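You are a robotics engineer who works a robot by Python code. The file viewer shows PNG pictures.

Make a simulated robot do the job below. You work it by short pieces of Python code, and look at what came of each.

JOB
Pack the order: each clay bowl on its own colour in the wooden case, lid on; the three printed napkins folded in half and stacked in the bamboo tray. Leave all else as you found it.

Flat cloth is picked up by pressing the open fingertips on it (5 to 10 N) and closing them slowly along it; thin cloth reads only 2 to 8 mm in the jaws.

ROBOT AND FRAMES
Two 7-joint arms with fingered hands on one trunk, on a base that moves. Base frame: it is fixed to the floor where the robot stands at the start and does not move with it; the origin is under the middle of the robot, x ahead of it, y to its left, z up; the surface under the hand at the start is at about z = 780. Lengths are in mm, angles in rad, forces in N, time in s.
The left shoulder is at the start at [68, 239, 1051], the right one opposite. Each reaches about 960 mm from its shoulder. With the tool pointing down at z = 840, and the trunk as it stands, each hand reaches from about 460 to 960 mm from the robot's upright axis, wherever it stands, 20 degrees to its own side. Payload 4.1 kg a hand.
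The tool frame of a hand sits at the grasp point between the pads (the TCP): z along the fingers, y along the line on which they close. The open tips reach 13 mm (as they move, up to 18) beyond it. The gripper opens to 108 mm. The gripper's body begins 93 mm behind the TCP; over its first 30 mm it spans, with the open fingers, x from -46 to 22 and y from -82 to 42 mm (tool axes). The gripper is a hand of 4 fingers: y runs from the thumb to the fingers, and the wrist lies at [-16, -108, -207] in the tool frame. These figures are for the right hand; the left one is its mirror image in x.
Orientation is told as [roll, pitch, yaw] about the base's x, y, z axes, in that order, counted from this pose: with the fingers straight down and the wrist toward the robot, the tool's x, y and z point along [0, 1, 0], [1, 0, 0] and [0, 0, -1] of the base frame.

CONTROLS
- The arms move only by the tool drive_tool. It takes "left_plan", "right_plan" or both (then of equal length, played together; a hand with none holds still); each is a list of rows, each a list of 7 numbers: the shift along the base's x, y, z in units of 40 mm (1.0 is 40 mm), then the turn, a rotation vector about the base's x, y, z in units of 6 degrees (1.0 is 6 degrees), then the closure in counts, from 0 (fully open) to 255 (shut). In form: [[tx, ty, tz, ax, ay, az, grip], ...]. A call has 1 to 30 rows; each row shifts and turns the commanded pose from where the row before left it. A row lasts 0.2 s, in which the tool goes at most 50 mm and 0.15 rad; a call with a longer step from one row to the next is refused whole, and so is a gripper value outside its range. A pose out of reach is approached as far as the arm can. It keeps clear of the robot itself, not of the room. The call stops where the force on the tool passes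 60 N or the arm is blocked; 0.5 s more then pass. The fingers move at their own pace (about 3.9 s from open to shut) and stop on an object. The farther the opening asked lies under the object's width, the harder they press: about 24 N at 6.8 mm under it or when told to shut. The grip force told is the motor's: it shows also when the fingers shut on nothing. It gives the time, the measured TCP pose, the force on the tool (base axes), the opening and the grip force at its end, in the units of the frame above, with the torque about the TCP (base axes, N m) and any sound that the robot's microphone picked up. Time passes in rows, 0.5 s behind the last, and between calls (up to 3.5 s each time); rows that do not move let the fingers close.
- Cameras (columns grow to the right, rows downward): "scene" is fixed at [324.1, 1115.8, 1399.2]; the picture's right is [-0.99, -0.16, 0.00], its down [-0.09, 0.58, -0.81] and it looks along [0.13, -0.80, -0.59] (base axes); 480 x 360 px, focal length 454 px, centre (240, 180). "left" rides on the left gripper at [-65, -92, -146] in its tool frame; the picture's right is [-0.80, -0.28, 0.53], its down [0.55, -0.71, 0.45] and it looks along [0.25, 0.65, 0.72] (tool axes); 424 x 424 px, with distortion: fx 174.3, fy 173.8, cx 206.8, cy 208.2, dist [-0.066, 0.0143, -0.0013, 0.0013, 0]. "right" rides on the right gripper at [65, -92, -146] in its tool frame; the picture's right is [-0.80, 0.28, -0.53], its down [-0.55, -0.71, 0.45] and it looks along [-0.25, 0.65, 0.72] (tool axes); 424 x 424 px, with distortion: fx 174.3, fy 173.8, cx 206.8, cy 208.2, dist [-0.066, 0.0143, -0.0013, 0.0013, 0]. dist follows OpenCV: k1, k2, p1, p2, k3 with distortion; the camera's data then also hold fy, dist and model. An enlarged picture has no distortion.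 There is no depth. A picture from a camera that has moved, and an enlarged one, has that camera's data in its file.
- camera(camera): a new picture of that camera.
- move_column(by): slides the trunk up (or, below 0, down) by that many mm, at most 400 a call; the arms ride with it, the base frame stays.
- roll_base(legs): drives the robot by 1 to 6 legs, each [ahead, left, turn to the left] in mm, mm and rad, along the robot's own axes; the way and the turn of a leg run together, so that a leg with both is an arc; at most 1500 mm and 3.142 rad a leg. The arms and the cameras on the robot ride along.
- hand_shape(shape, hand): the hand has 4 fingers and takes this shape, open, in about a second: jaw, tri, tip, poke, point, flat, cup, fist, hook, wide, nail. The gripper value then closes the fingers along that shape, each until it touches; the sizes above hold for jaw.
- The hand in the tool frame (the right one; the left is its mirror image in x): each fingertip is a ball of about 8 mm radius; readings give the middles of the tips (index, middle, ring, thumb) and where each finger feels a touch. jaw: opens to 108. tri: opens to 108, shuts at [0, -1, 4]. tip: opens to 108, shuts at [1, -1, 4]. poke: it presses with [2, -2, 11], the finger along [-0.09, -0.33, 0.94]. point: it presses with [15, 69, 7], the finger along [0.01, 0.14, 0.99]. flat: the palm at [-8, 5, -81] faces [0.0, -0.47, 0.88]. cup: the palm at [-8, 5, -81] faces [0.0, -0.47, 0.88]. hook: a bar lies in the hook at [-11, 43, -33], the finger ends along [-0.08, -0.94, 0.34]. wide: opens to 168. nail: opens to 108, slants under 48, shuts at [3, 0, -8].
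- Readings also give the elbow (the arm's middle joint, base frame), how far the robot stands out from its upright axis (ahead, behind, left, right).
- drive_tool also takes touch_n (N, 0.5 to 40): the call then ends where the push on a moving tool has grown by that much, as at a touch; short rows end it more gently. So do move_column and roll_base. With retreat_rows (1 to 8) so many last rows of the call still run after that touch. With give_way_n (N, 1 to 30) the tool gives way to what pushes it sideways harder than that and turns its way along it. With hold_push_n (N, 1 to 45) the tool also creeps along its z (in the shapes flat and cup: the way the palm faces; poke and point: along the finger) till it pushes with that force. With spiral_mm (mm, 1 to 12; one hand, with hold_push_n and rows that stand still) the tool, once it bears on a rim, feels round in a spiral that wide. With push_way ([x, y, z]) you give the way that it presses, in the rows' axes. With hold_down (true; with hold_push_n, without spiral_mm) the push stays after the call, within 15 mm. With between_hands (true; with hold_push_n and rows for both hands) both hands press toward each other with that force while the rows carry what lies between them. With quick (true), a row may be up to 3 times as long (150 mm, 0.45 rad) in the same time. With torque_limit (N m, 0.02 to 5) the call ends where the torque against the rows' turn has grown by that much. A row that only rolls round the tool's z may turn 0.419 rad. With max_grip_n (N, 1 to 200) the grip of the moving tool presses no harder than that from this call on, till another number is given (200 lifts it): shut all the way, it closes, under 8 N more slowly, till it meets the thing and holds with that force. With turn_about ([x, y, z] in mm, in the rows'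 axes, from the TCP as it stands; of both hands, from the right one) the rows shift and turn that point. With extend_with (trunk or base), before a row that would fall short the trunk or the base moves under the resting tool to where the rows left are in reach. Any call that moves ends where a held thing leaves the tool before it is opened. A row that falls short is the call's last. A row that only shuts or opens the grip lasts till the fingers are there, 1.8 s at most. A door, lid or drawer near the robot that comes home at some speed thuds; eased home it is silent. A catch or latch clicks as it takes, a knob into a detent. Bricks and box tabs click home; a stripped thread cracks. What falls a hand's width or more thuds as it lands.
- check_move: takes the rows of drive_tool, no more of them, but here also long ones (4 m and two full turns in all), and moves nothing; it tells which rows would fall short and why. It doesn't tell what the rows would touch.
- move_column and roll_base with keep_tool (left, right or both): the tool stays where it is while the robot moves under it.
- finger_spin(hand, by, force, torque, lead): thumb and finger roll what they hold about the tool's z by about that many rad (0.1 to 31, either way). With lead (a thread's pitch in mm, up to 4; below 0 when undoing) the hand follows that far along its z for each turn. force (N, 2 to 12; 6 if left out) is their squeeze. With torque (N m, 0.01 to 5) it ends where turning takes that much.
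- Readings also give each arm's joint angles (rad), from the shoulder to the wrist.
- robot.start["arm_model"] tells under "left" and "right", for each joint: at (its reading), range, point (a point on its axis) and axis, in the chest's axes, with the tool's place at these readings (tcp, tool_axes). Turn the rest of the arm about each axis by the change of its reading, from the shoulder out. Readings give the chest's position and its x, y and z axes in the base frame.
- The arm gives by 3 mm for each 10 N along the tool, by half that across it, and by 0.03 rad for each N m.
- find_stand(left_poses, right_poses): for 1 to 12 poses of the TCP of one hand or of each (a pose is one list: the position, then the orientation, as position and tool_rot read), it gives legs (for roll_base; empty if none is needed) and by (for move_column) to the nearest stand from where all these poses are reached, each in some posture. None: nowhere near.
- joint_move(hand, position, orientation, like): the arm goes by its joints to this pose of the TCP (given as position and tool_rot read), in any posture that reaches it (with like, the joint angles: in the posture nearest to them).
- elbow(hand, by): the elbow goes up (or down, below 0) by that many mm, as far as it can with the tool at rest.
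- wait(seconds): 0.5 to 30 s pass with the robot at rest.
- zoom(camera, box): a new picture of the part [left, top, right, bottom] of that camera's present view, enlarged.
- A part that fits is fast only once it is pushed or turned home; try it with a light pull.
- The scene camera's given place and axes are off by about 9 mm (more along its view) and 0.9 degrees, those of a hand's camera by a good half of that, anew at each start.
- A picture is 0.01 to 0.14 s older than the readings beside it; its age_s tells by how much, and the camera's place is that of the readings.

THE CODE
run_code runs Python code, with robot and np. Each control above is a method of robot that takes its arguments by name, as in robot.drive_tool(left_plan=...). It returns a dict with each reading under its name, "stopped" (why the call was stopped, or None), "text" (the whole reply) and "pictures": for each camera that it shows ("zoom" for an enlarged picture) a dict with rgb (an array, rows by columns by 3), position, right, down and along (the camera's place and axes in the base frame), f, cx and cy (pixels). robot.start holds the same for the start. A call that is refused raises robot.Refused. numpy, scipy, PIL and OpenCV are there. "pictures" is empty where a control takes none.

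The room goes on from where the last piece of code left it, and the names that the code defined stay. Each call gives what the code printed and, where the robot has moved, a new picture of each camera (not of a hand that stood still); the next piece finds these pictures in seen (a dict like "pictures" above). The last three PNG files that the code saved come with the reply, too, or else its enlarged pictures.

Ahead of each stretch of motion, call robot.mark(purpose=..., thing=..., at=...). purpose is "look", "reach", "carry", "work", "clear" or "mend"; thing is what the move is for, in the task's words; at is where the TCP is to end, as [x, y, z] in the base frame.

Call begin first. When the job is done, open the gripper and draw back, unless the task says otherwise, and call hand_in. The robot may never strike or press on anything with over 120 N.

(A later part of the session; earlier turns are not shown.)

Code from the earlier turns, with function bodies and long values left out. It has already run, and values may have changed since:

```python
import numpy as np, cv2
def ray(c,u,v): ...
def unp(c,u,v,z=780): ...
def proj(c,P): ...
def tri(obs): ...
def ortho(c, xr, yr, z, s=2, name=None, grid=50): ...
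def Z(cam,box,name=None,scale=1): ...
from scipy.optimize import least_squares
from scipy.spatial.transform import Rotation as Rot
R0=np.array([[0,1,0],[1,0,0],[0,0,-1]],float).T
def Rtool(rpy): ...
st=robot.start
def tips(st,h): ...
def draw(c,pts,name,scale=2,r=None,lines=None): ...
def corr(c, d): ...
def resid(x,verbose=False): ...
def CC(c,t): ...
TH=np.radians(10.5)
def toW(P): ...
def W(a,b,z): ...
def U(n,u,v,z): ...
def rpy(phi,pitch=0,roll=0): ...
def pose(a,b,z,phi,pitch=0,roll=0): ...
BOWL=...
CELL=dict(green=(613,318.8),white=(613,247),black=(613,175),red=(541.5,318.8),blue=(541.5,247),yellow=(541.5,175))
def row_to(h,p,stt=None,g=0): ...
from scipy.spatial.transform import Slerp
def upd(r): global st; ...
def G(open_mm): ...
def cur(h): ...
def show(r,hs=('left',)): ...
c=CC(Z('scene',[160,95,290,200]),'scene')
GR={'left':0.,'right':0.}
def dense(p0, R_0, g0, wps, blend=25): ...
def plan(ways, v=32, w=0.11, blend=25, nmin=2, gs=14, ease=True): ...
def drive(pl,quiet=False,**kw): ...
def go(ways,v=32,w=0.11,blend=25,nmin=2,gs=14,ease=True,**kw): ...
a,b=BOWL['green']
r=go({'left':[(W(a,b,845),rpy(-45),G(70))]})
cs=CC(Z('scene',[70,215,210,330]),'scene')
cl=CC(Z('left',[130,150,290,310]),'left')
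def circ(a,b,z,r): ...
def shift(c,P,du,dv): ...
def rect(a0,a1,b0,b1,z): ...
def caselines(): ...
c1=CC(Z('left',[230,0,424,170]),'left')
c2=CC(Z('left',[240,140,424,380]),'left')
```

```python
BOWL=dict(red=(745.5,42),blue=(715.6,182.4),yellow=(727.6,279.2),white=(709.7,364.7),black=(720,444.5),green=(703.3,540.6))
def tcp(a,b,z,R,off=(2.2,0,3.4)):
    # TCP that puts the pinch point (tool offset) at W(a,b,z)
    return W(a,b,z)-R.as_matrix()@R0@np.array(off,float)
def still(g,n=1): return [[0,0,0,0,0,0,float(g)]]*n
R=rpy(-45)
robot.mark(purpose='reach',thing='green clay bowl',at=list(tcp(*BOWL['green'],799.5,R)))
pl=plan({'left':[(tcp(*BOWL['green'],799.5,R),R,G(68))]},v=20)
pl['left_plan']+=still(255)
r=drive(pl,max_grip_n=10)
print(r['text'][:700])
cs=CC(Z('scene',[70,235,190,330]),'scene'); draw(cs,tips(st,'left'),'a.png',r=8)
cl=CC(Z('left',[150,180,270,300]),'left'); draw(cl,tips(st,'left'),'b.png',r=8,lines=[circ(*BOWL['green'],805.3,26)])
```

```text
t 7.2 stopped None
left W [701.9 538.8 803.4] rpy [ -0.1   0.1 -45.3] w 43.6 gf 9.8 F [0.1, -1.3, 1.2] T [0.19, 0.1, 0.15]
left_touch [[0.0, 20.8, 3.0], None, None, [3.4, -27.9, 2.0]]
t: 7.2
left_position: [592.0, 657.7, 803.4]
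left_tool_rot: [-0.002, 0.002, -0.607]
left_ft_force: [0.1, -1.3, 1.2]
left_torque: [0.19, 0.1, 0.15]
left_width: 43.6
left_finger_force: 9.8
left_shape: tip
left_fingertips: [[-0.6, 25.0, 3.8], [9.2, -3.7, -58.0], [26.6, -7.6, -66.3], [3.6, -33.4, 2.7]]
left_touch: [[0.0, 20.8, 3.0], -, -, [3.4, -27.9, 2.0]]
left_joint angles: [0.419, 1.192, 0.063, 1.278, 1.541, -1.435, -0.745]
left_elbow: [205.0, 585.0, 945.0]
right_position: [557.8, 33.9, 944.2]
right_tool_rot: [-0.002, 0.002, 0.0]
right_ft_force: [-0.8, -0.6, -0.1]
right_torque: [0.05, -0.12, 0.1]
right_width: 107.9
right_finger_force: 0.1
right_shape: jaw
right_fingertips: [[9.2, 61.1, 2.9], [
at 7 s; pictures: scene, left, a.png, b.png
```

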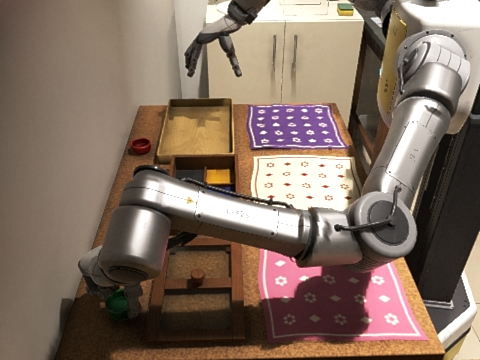

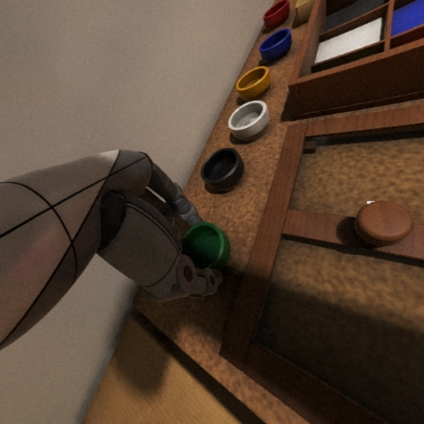

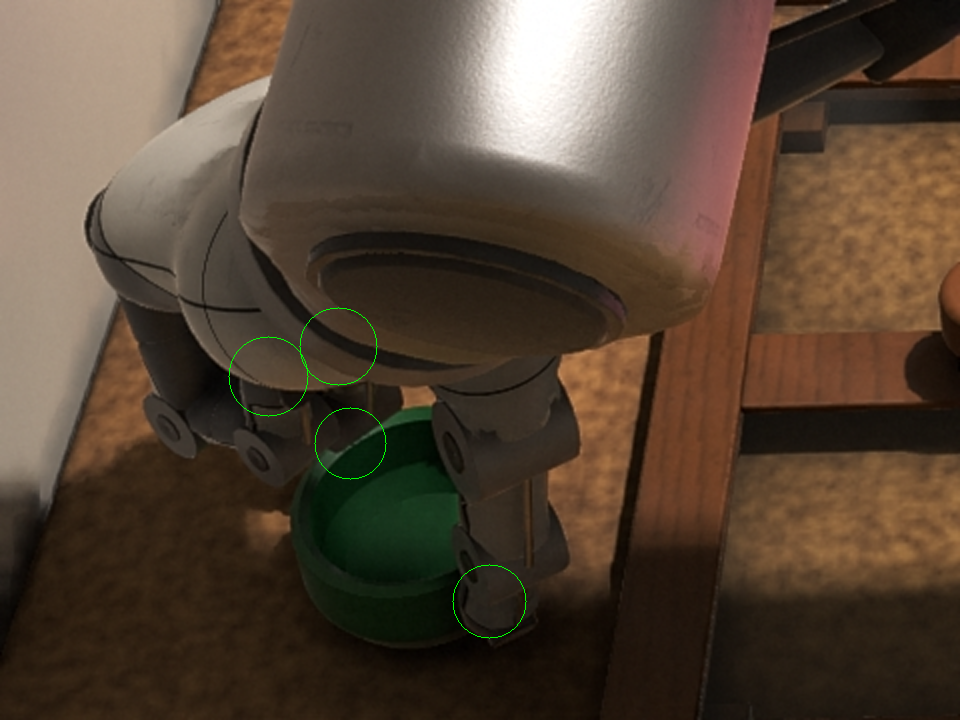

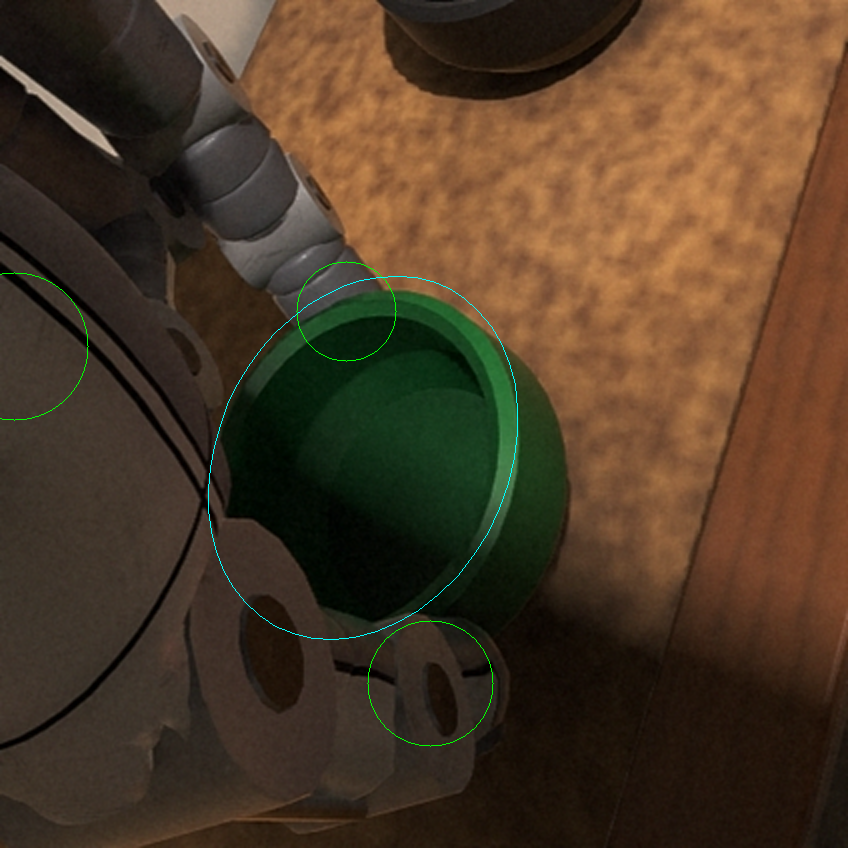

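```python
def fitrim(obs,x0,fix_r=None,flat=False):
    def f(x):
        c0=W(*x[:3]); n=W(0 if flat else x[3],0 if flat else x[4],1); n/=np.linalg.norm(n); r=[]
        for c,pts in obs:
            for u,v in pts:
                d=ray(c,u/2,v/2); t=((c0-c['position'])@n)/(d@n)
                r.append(np.linalg.norm(c['position']+t*d-c0)-(fix_r or x[5]))
        return np.r_[r,x[3]*0.5,x[4]*0.5,(x[5]-26)*0.05,(x[2]-x0[2])*0.02]
    s=least_squares(f,np.r_[x0,0,0,26]); return s.x.round(3),np.abs(s.fun).max().round(2)
print(fitrim([(cs,[(294,520),(400,597),(340,582),(310,555),(420,407),(380,420),(340,448),(450,590)]),
 (cl,[(400,291),(350,297),(300,325),(250,378),(220,440),(460,310),(500,355),(518,430),(510,510),(470,575),(420,612)])],[703,540,805]))
print(toW(tips(st,'left')).round(1))
```

```text
(array([ 7.00997e+02,  5.41628e+02,  8.05395e+02, -9.60000e-02,
        5.40000e-02,  2.39950e+01]), np.float64(2.11))
[[719.1 520.6 799.6]
 [706.  547.9 861.4]
 [715.7 562.9 869.7]
 [681.  565.1 800.8]]
at 7 s; pictures: none, as the robot has not moved
```

```python
R=rpy(-45)
tgt=(CELL['green'][0]-3,CELL['green'][1]-3); off=(1.7,-1.5,3.3)
robot.mark(purpose='carry',thing='green clay bowl',at=list(tcp(*tgt,807.5,R,off)))
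p0,_=cur('left')
r=go({'left':[(p0+[0,0,70],None,255),(tcp(*tgt,875,R,off),R,255),(tcp(*tgt,850,R,off),R,255)]},v=30,blend=[30,20],max_grip_n=6)
print(r['left_fingertips'])
cs=CC(Z('scene',[130,150,250,240]),'scene'); draw(cs,tips(st,'left'),'a.png',r=8,lines=caselines())
cl=CC(Z('left',[140,160,300,320]),'left'); draw(cl,tips(st,'left'),'b.png',r=8,lines=caselines()+[circ(*tgt,855.8,26)])
```

```text
t 10.1 stopped None
left W [609.4 313.  853.4] rpy [  0.1  -0.2 -44.8] w 41.7 gf 5.9 F [-0.1, 0.9, -1.7] T [-0.26, -0.06, 0.08]
left_touch [[-0.2, 21.9, 3.4], None, None, [4.0, -28.0, 1.7]]
[[0.1, 26.9, 4.9], [8.6, -2.8, -62.9], [27.4, -5.3, -70.9], [3.6, -33.4, 2.7]]
at 10 s; pictures: scene, left, a.png, b.png
```

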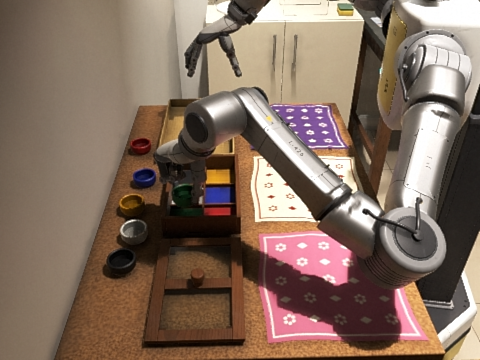

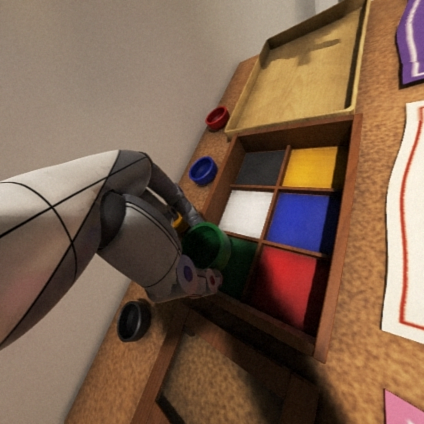

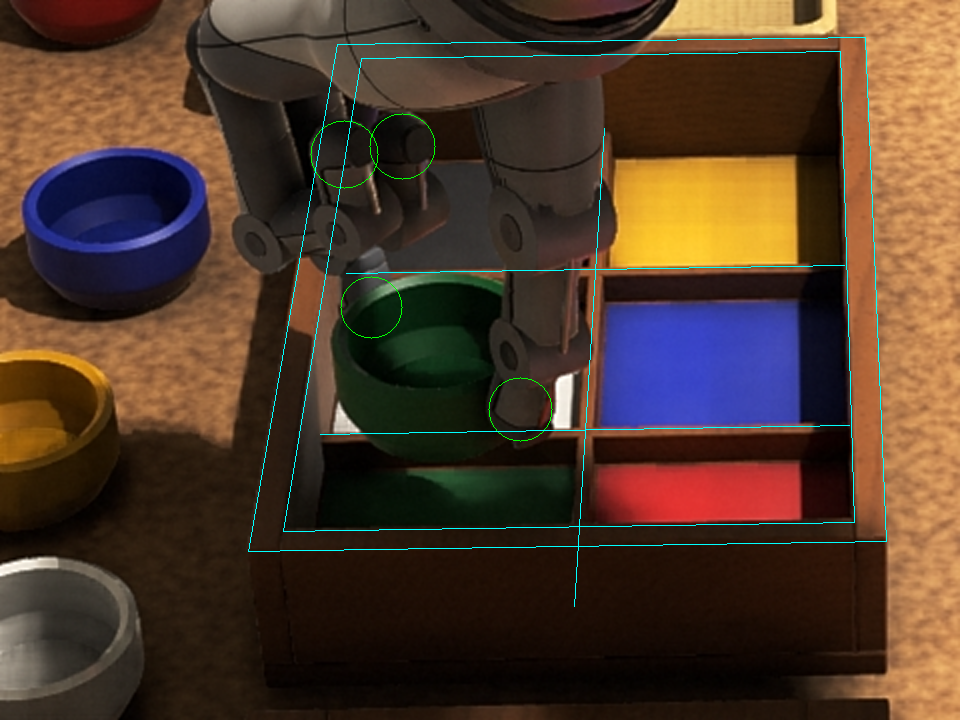

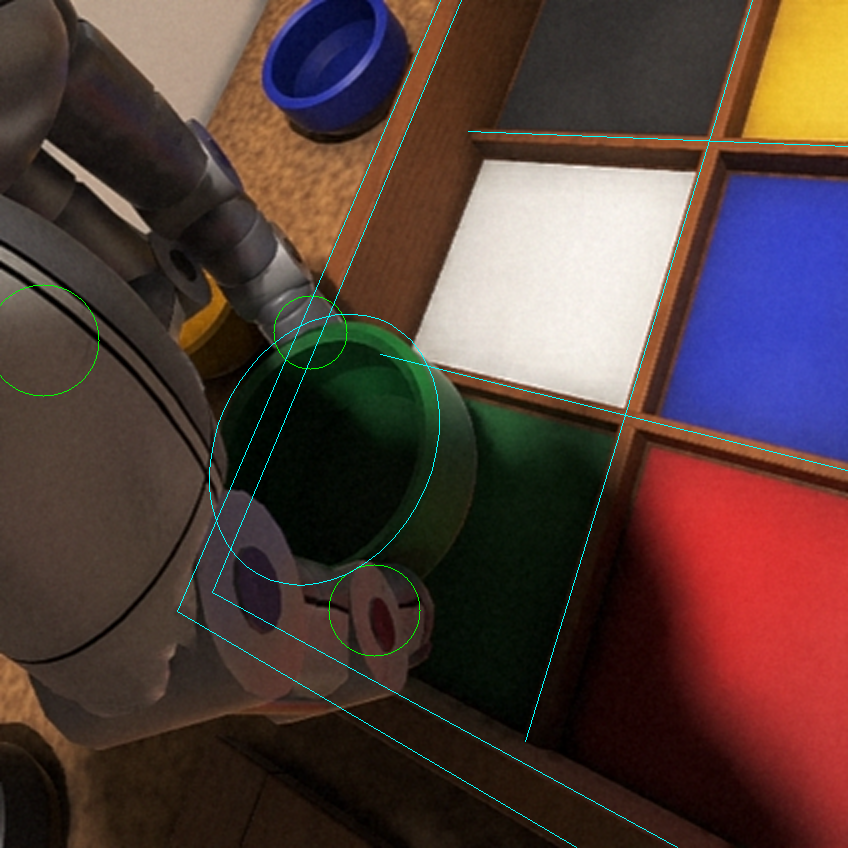

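```python
r=go({'left':[(tcp(*tgt,807,R,off),R,255)]},v=14,touch_n=7)
print(r['left_fingertips'])
if not r['stopped'] or toW(r['left_position'])[2]<814:
    robot.mark(purpose='clear',thing='green clay bowl',at=list(tcp(*tgt,865,R,off)))
    r=drive({'left_plan':still(G(58))})
    print(r['left_fingertips'])
cs=CC(Z('scene',[130,150,250,240]),'scene'); draw(cs,tips(st,'left'),'a.png',r=8,lines=caselines())
cl=CC(Z('left',[140,160,300,320]),'left'); draw(cl,tips(st,'left'),'b.png',r=8,lines=caselines()+[circ(*tgt,813.3,26)])
```

```text
t 13.3 stopped None
left W [610.3 313.6 810.6] rpy [  0.1  -0.1 -44.8] w 41.6 gf 6.0 F [0.6, -2.1, 3.0] T [0.07, 0.11, 0.3]
left_touch [[0.1, 21.9, 3.2], None, None, [3.9, -27.9, 2.1]]
[[0.1, 26.9, 4.9], [8.6, -2.8, -62.9], [27.4, -5.3, -70.9], [3.6, -33.4, 2.7]]
t 15.0 stopped None
left W [610.1 314.4 809.7] rpy [  0.1   0.  -44.9] w 64.6 gf 5.6 F [1.0, 0.5, -0.2] T [-0.21, 0.07, 0.1]
left_mean force [1.09, -2.2, 2.02]
right_mean force [0.25, -2.09, 0.82]
[[-0.3, 37.1, 3.9], [9.4, -4.2, -51.6], [27.5, -7.2, -60.7], [3.9, -42.3, 2.9]]
at 15 s; pictures: scene, left, a.png, b.png
```

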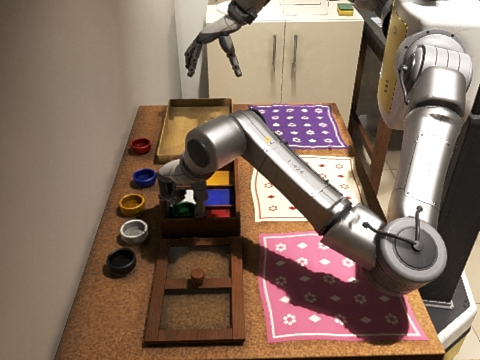

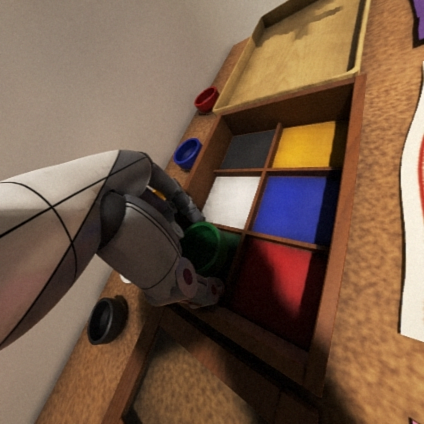

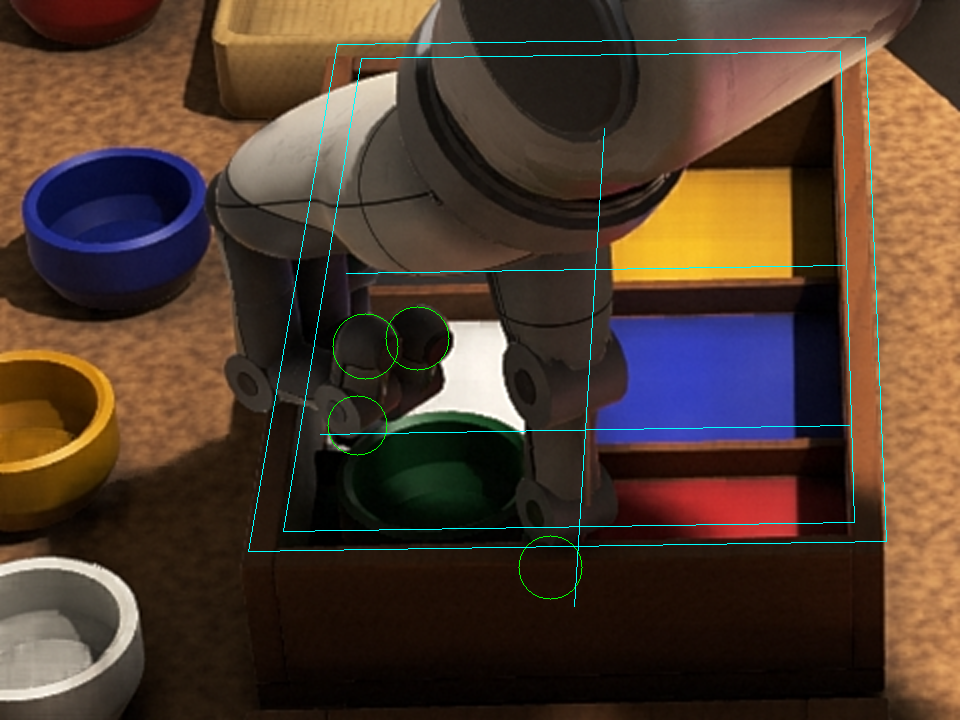

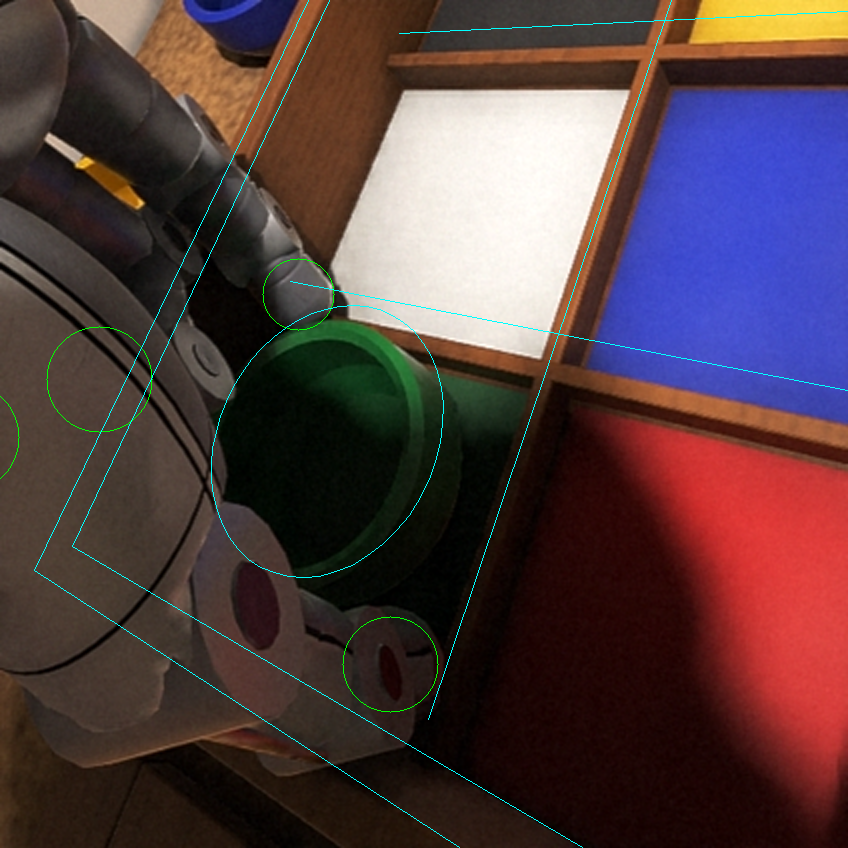

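```python
r=robot.camera(camera='left'); print(r['text'][:600]); print(r.keys())
cl=CC(Z('left',[170,60,400,330],'b.png',2),'left')
cs=CC(Z('scene',[145,145,265,240],'a.png',2),'scene')
```

```text
taken
dict_keys(['stopped', 'text', 'taken', 'pictures'])
at 15 s; pictures: b.png, a.png
```

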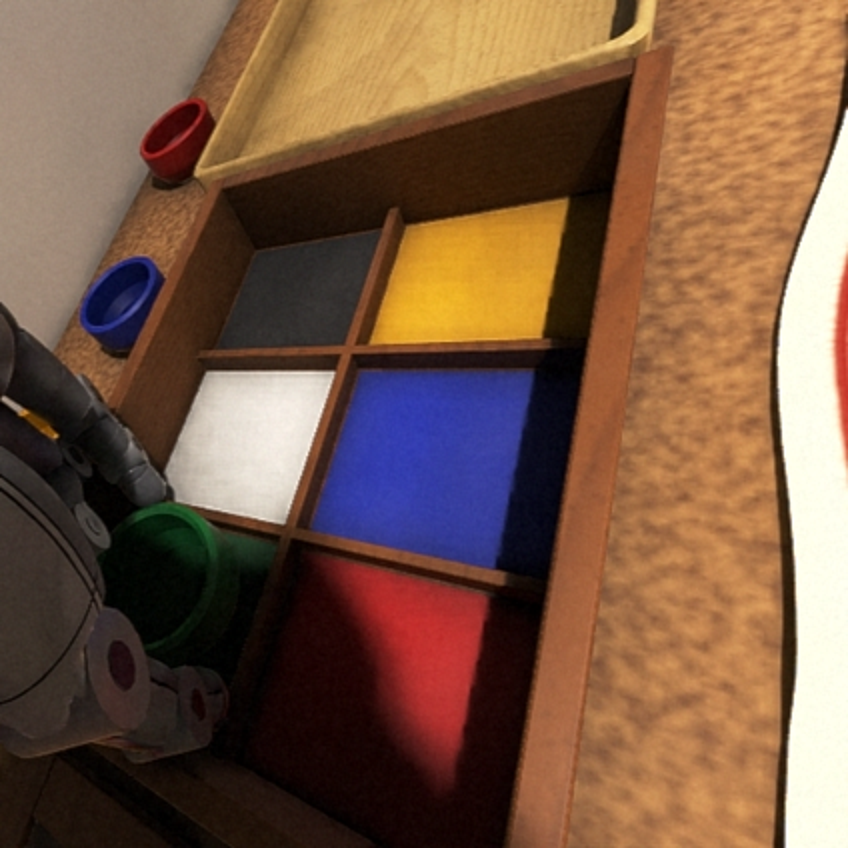

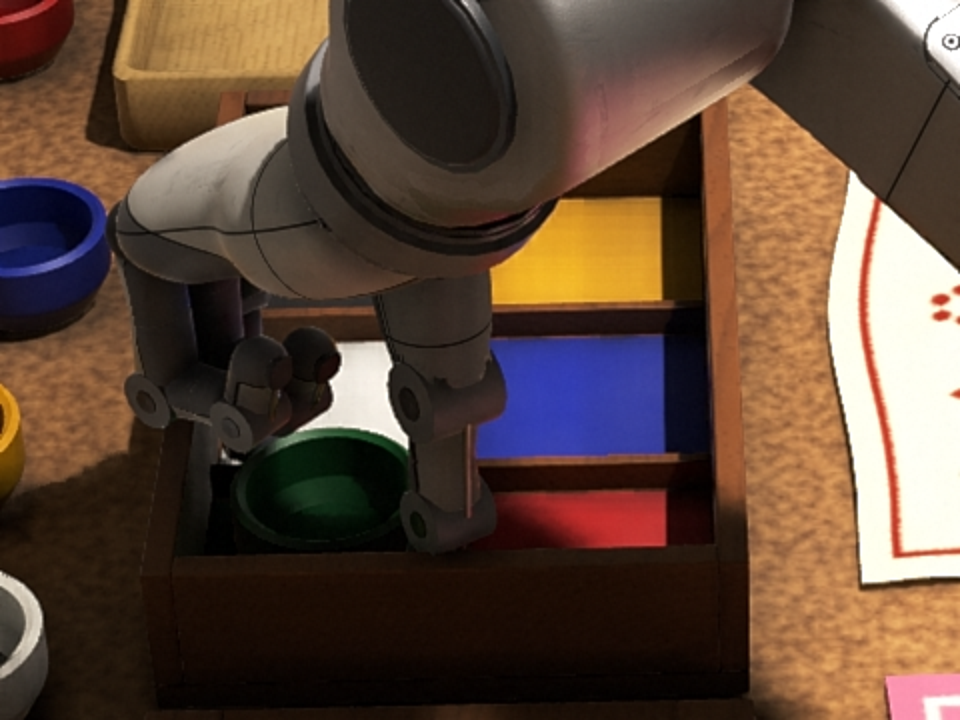

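```python
print([U(cl,*p,799) for p in [(351,350),(291,533)]], U(cl,672,44,824.7), [U(cs,*p,824.7) for p in [(141,574),(748,561)]])
R=rpy(-45)
p0,_=cur('left')
go({'left':[(p0+W(0.5,-1,45),None,None)]},v=22,quiet=True)
print(st['left_width'],st['left_fingertips'],st['left_finger_force'])
def pick(k,phi=-45,zs=858,z=799,open_=68,R=None,grip=6,via=None):
    R=R or rpy(phi); a,b=BOWL[k]
    T=tcp(a,b,z,R)
    robot.mark(purpose='reach',thing=k+' clay bowl',at=list(T))
    pl=plan({'left':(via or [])+[(tcp(a,b,zs,R),R,G(open_)),(T,R,G(open_))]},v=30,blend=22)
    pl['left_plan']+=still(255)
    r=drive(pl,max_grip_n=grip)
    print(r['left_fingertips'])
    return r
r=pick('black')
cs=CC(Z('scene',[80,190,260,325]),'scene'); draw(cs,tips(st,'left'),'a.png',r=8,lines=caselines())
cl=CC(Z('left',[150,180,270,300]),'left'); draw(cl,tips(st,'left'),'b.png',r=8,lines=[circ(*BOWL['black'],805.3,26)])
```

```text
[array([576.4, 219.7, 799. ]), array([576. , 290.9, 799. ])] [501.8 138.8 824.7] [array([655.3, 365.2, 824.7]), array([500.8, 364.2, 824.7])]
60.2 [[-0.3, 35.6, 3.7], [9.4, -4.2, -51.6], [26.9, -8.7, -59.5], [4.9, -37.3, 3.1]] 0.1
t 20.6 stopped None
left W [718.8 442.3 802.3] rpy [ -0.1   0.1 -45. ] w 42.5 gf 6.0 F [0.7, -0.1, 0.5] T [-0.1, 0.11, 0.05]
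left_touch [[1.2, 19.9, 4.5], None, None, [1.7, -29.0, 2.1]]
[[-0.1, 24.5, 4.9], [8.5, -3.8, -56.2], [26.8, -8.4, -64.6], [3.0, -34.7, 3.2]]
at 21 s; pictures: scene, left, a.png, b.png
```

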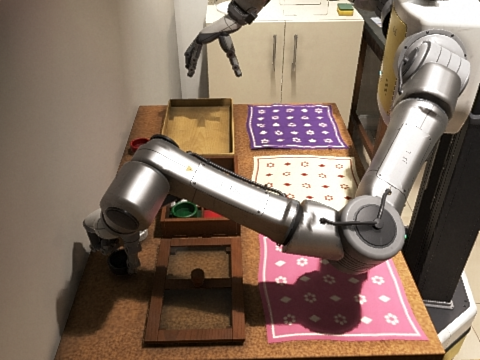

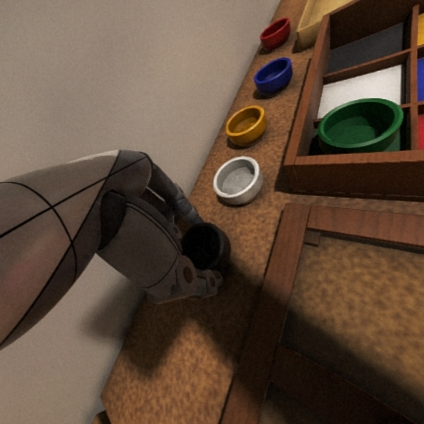

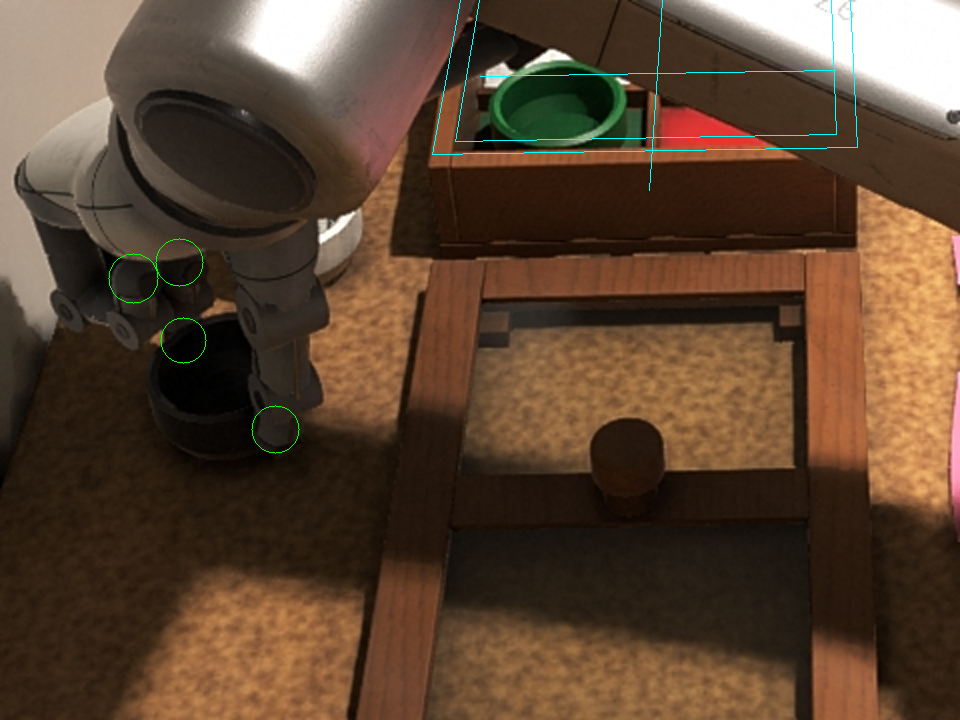

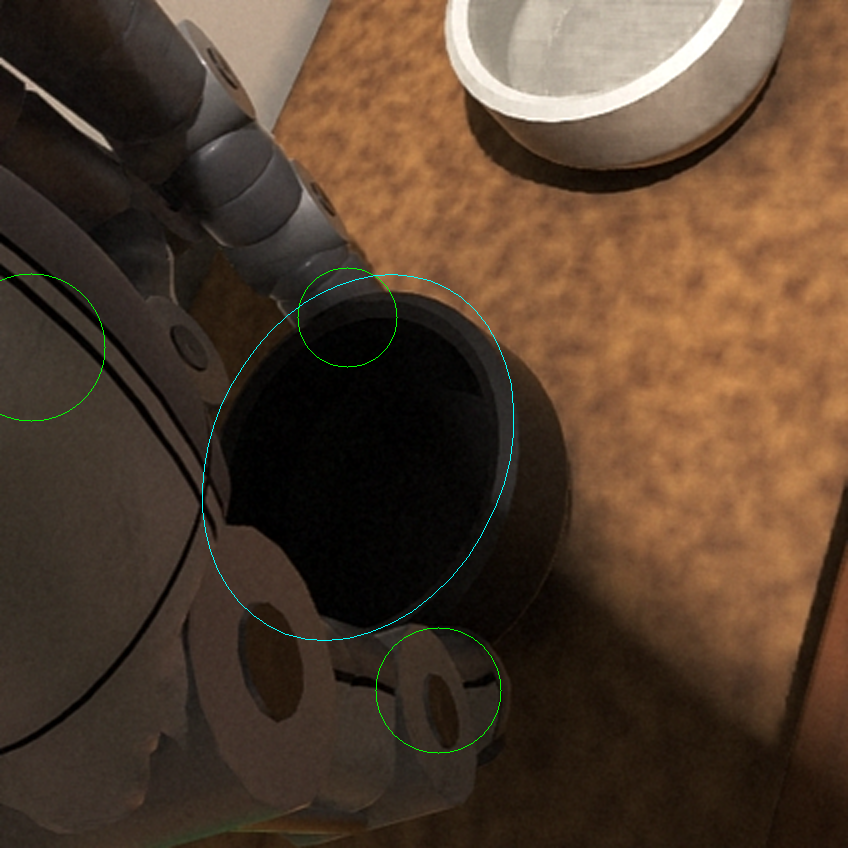

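```python
CS=np.array([0.5,6.0])
def caselines():
    L=[rect(500,654.5,133,360,824.7),rect(507.5,647,140.5,352.7,824.7),np.array([W(577.3,140.5,799),W(577.3,352.7,799)])]+[np.array([W(507.5,b,799),W(647,b,799)]) for b in (211.3,283)]
    return [l+W(*CS,0) for l in L]
OFFS=dict(black=(-4.3,4.3),white=(-4,0),yellow=(4.3,4.3),blue=(4.5,0),red=(4.5,-4.5))
def place(k,R=None,off=(1.5,-3.5,3.3),z=806.7,lift=62):
    R=R or rpy(-45)
    t=np.array(CELL[k])+CS+OFFS[k]
    T=tcp(*t,z,R,off)
    robot.mark(purpose='carry',thing=k+' clay bowl',at=list(T))
    p0,_=cur('left')
    go({'left':[(p0+[0,0,lift],None,255),(T+[0,0,58],R,255),(T+[0,0,20],R,255)]},v=30,blend=[25,22],quiet=True)
    r=go({'left':[(T,R,255)]},v=10,touch_n=7,ease=False)
    cs=CC(Z('scene',[130,140,250,230]),'scene'); draw(cs,tips(st,'left'),'a.png',r=8,lines=caselines())
    cl=CC(Z('left',[140,150,320,330]),'left'); draw(cl,tips(st,'left'),'b.png',r=8,lines=caselines()+[circ(*t,813.3,26)])
    return r
r=place('black')
```

```text
t 25.2 stopped None
left W [610.9 182.4 810.8] rpy [  0.1  -0.1 -44.9] w 41.9 gf 6.7 F [0.0, 3.2, 1.7] T [-0.33, -0.06, 0.04]
left_touch [[1.2, 20.3, 4.3], None, None, [2.2, -28.7, 2.1]]
at 25 s; pictures: scene, left, a.png, b.png
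```

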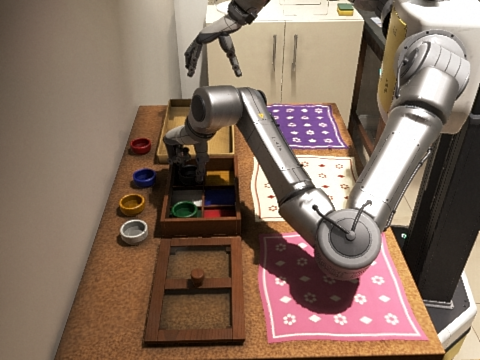

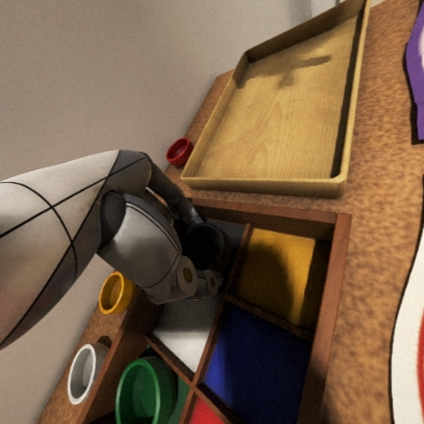

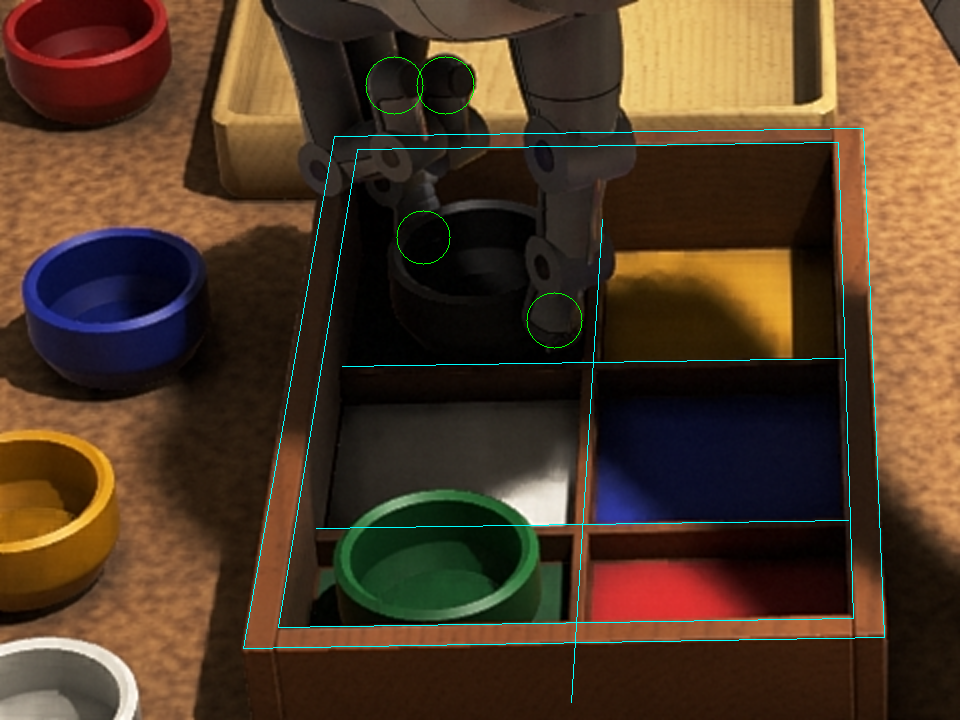

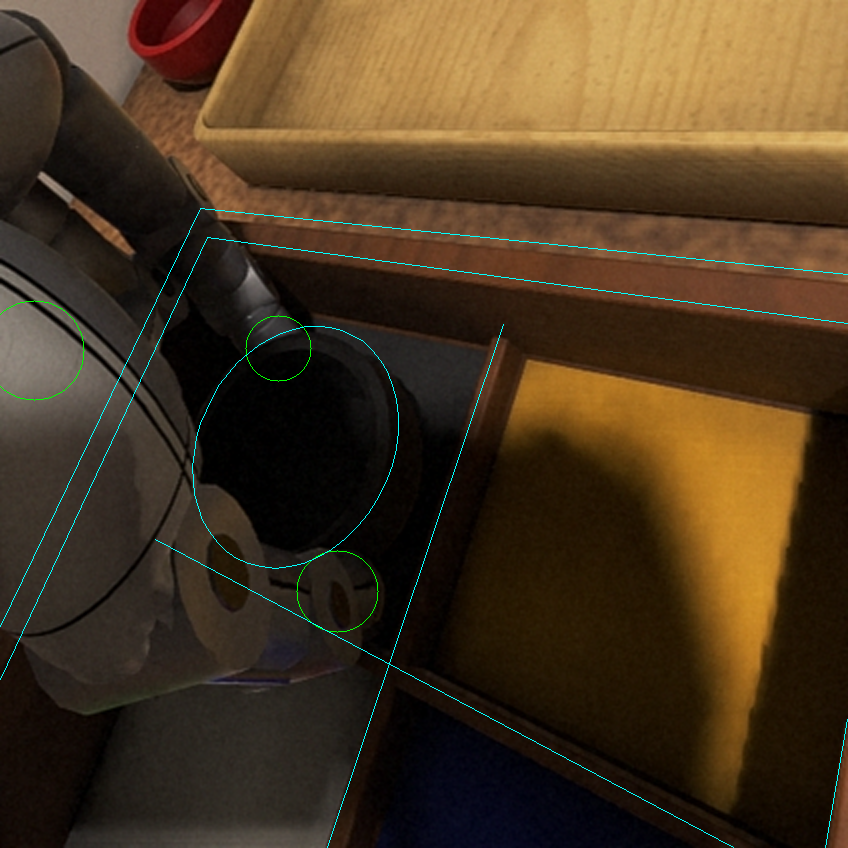

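```python
def release(k,w=54):
    p0,_=cur('left')
    robot.mark(purpose='clear',thing=k+' clay bowl',at=list(p0+[0,0,48]))
    r=drive({'left_plan':still(G(w))}); print(r['left_fingertips'])
    return [(p0+[0,0,22],None,G(w)),(p0+[0,0,52],None,G(w+4))]
def pick(k,phi=-45,zs=858,z=799,open_=68,R=None,grip=6,via=None):
    R=R or rpy(phi); a,b=BOWL[k]
    T=tcp(a,b,z,R)
    if via:
        go({'left':via[:1]},v=14,quiet=True,ease=False,nmin=1); via=via[1:]
    robot.mark(purpose='reach',thing=k+' clay bowl',at=list(T))
    pl=plan({'left':(via or [])+[(tcp(a,b,zs,R),R,G(open_)),(T,R,G(open_))]},v=30,blend=22)
    pl['left_plan']+=still(255)
    r=drive(pl,max_grip_n=grip)
    print(r['left_fingertips'])
    return r
via=release('black')
r=pick('white',via=via)
cs=CC(Z('scene',[100,140,260,260]),'scene'); draw(cs,tips(st,'left'),'a.png',r=8,lines=caselines())
cl=CC(Z('left',[150,60,400,310]),'left'); draw(cl,tips(st,'left'),'b.png',r=8,lines=caselines()+[circ(*BOWL['white'],805.3,26)])
```

```text
t 26.7 stopped None
left W [610.8 181.8 810.5] rpy [  0.2   0.  -44.9] w 61.8 gf 0.0 F [-0.1, 1.6, 0.4] T [-0.2, -0.01, -0.03]
left_mean force [-0.33, 2.59, 0.91]
left_touch [[-3.7, 50.8, -13.8], None, None, None]
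right_mean force [-0.41, -2.03, 0.89]
[[-0.1, 38.8, 3.7], [8.7, -3.8, -52.0], [26.4, -7.1, -61.1], [4.4, -36.9, 3.7]]
t 32.1 stopped None
left W [708.3 363.6 802.4] rpy [  0.   -0.1 -45. ] w 42.2 gf 5.9 F [0.1, -0.3, 1.3] T [-0.06, 0.13, 0.12]
left_touch [[-0.7, 19.5, 4.1], None, None, [3.8, -29.1, 2.9]]
[[-0.7, 25.4, 4.7], [8.7, -3.8, -56.3], [27.4, -8.0, -64.3], [2.9, -35.3, 3.0]]
at 32 s; pictures: scene, left, a.png, b.png
```

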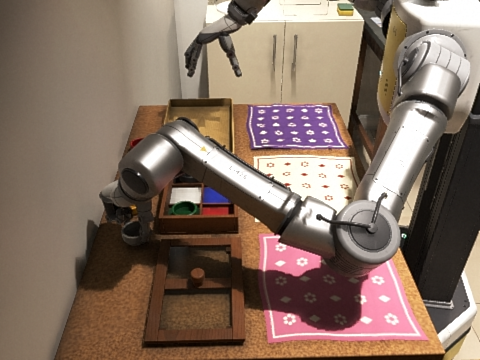

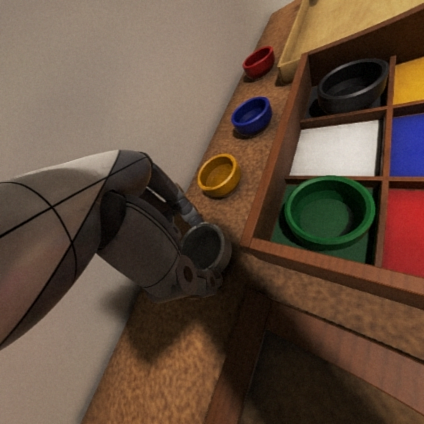

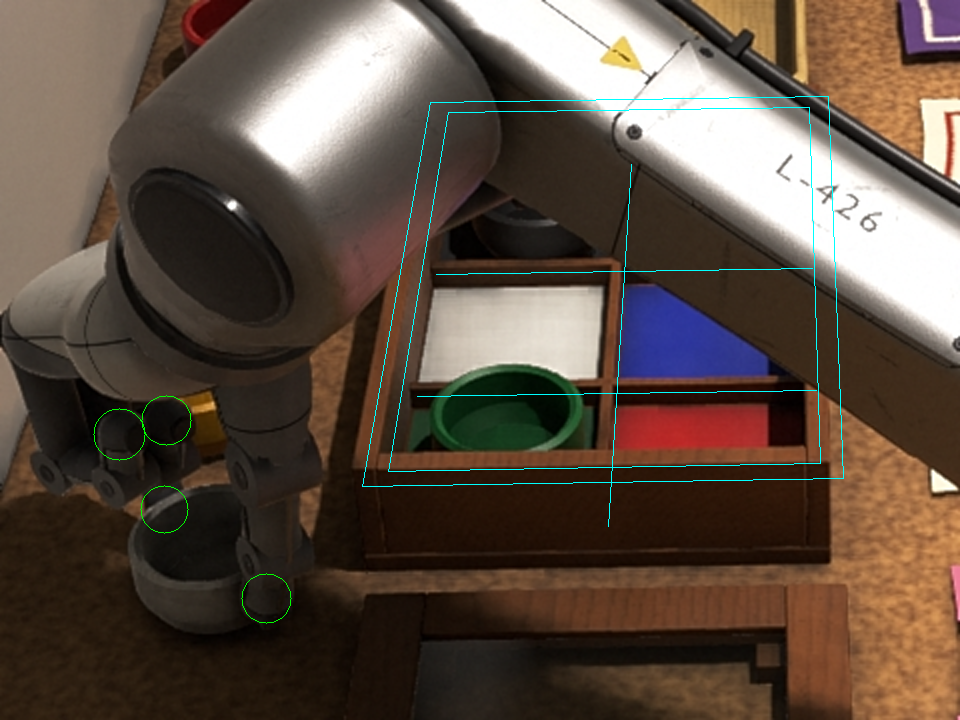

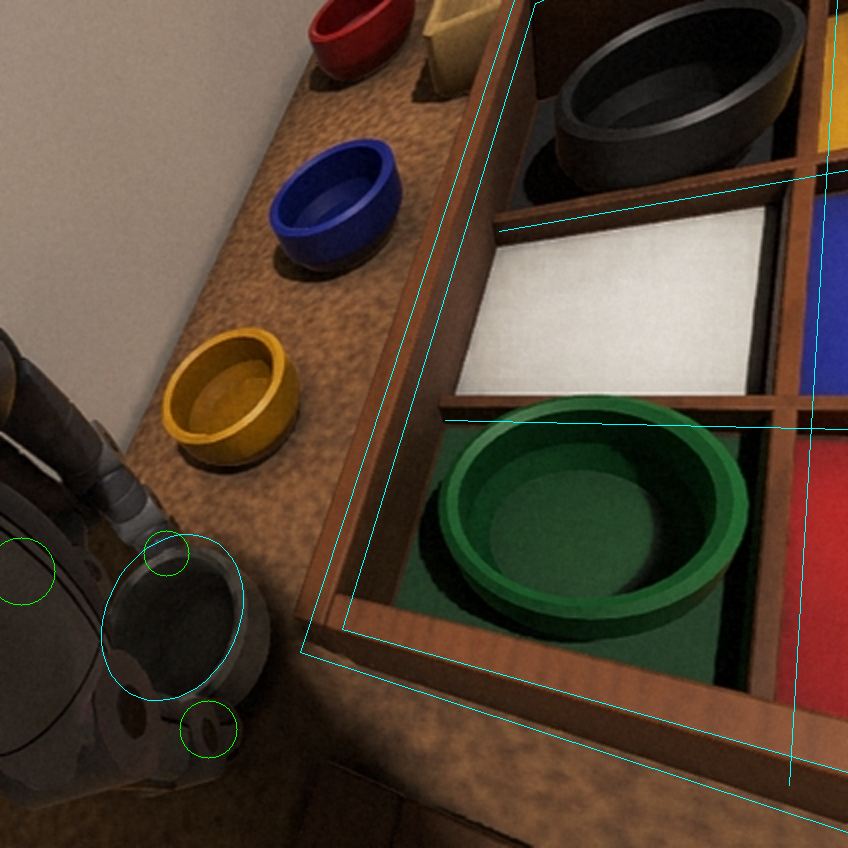

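```python
print([U(cl,*p,799) for p in [(803,163),(787,402)]], U(cl,296,620,824.7), [U(cs,*p,824.7) for p in [(352,468),(829,463)]],U(cs,615,262,799),U(cs,607,380,799))
```

```text
[array([581.7, 212.3, 799. ]), array([581.3, 282.8, 799. ])] [658.3 359.7 824.7] [array([659.4, 357. , 824.7]), array([504.9, 358.6, 824.7])] [581.6 211.2 799. ] [581.5 281.6 799. ]
at 32 s; pictures: none, as the robot has not moved
```

```python
CS=np.array([4.3,-1.0]); OFFS['white']=(-4.5,0)
r=place('white')
if toW(r['left_position'])[2]<813: via=release('white',48)
```

```text
t 35.8 stopped None
left W [614.5 242.  810.1] rpy [ -0.1   0.  -45. ] w 44.5 gf 6.0 F [0.8, 0.1, 1.2] T [-0.01, 0.19, 0.1]
left_touch [[-1.0, 19.5, 3.4], None, None, [4.5, -29.3, 2.0]]
t 36.4 stopped None
left W [614.6 242.6 809.6] rpy [ -0.1   0.  -45. ] w 46.9 gf 0.0 F [0.7, 0.0, 1.8] T [0.01, 0.22, 0.15]
left_mean force [0.78, -0.05, 1.63]
left_touch [[-0.9, 20.2, 2.7], None, None, [3.8, -28.7, 1.4]]
right_mean force [-0.14, -1.92, 1.83]
[[0.0, 26.9, 3.0], [9.5, -2.3, -63.4], [27.0, -4.4, -70.8], [4.1, -37.4, 3.2]]
at 36 s; pictures: scene, left, a.png, b.png
```

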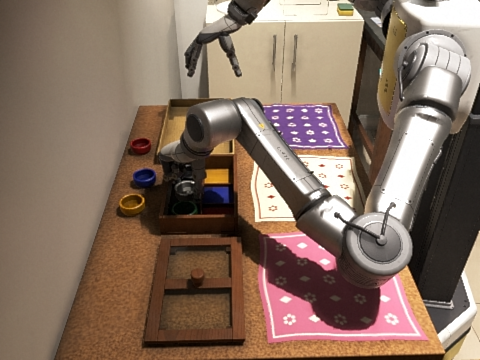

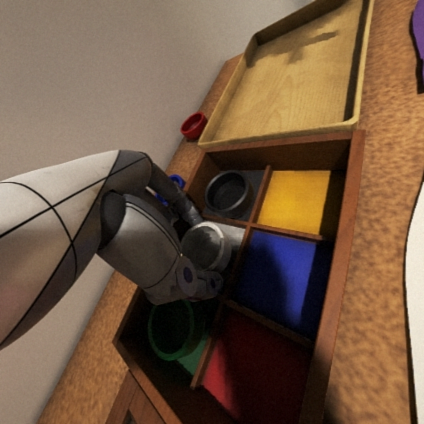

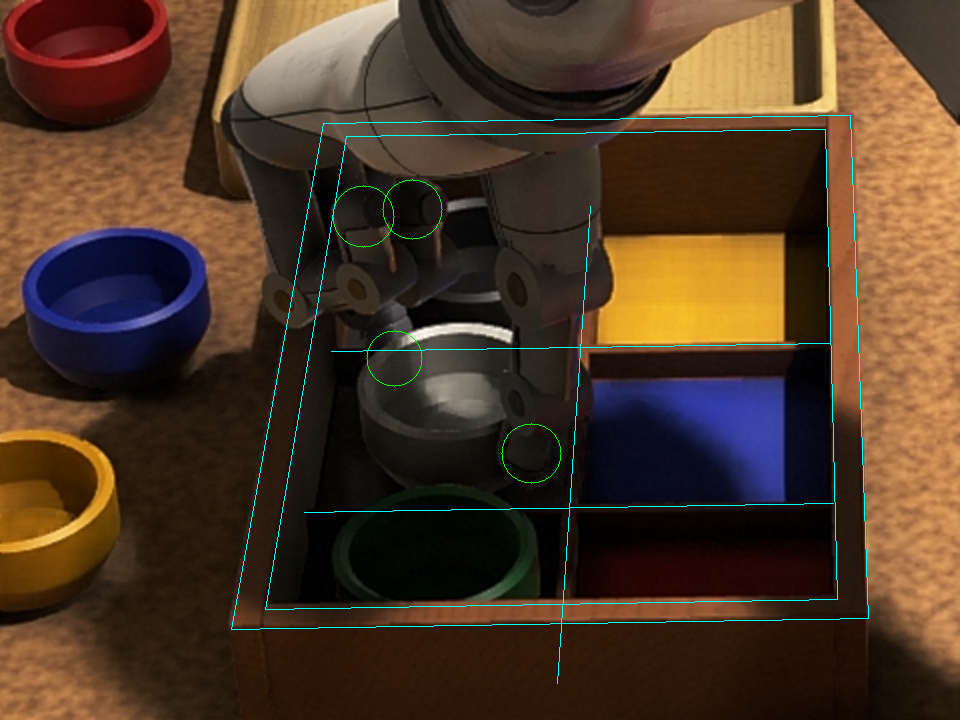

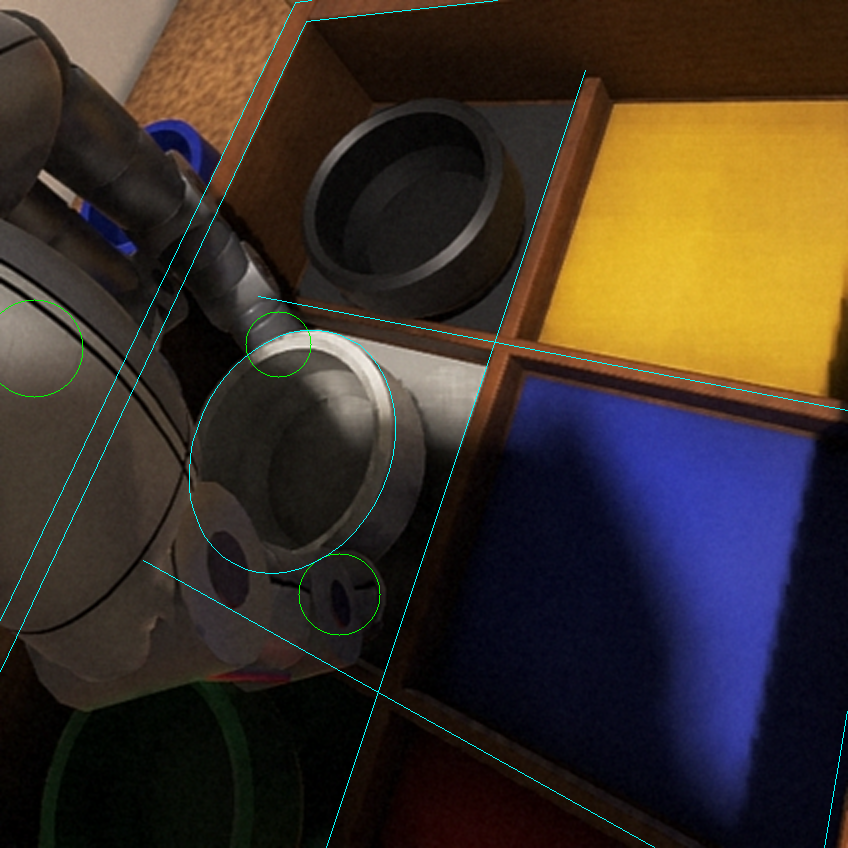

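```python
via=release('white',53)
if not any(t is not None for t in (st.get('left_touch') or [None])) or st['left_width']>50:
    r=pick('yellow',via=via)
cs=CC(Z('scene',[100,140,260,260]),'scene'); draw(cs,tips(st,'left'),'a.png',r=8,lines=caselines())
cl=CC(Z('left',[150,100,424,374]),'left'); draw(cl,tips(st,'left'),'b.png',r=8,lines=caselines()+[circ(*BOWL['yellow'],805.3,26)])
```

```text
t 37.3 stopped None
left W [614.5 242.6 809.8] rpy [ -0.1   0.  -45. ] w 54.9 gf 0.1 F [0.5, 0.1, 1.9] T [0.0, 0.21, 0.15]
left_mean force [0.71, -0.04, 1.94]
right_mean force [-0.13, -1.9, 1.86]
[[-0.5, 32.8, 4.0], [8.7, -3.9, -53.2], [27.4, -6.3, -63.1], [2.7, -35.9, 3.0]]
t 42.3 stopped None
left W [726.  277.8 802.3] rpy [  0.   -0.1 -45. ] w 43.2 gf 6.0 F [1.5, 0.3, -0.1] T [0.02, 0.01, -0.07]
left_touch [[0.0, 21.7, 4.3], None, None, [3.1, -27.9, 1.5]]
[[-0.2, 25.8, 5.3], [10.1, -4.0, -57.4], [26.7, -6.8, -65.1], [3.0, -34.5, 3.2]]
at 42 s; pictures: scene, left, a.png, b.png
```

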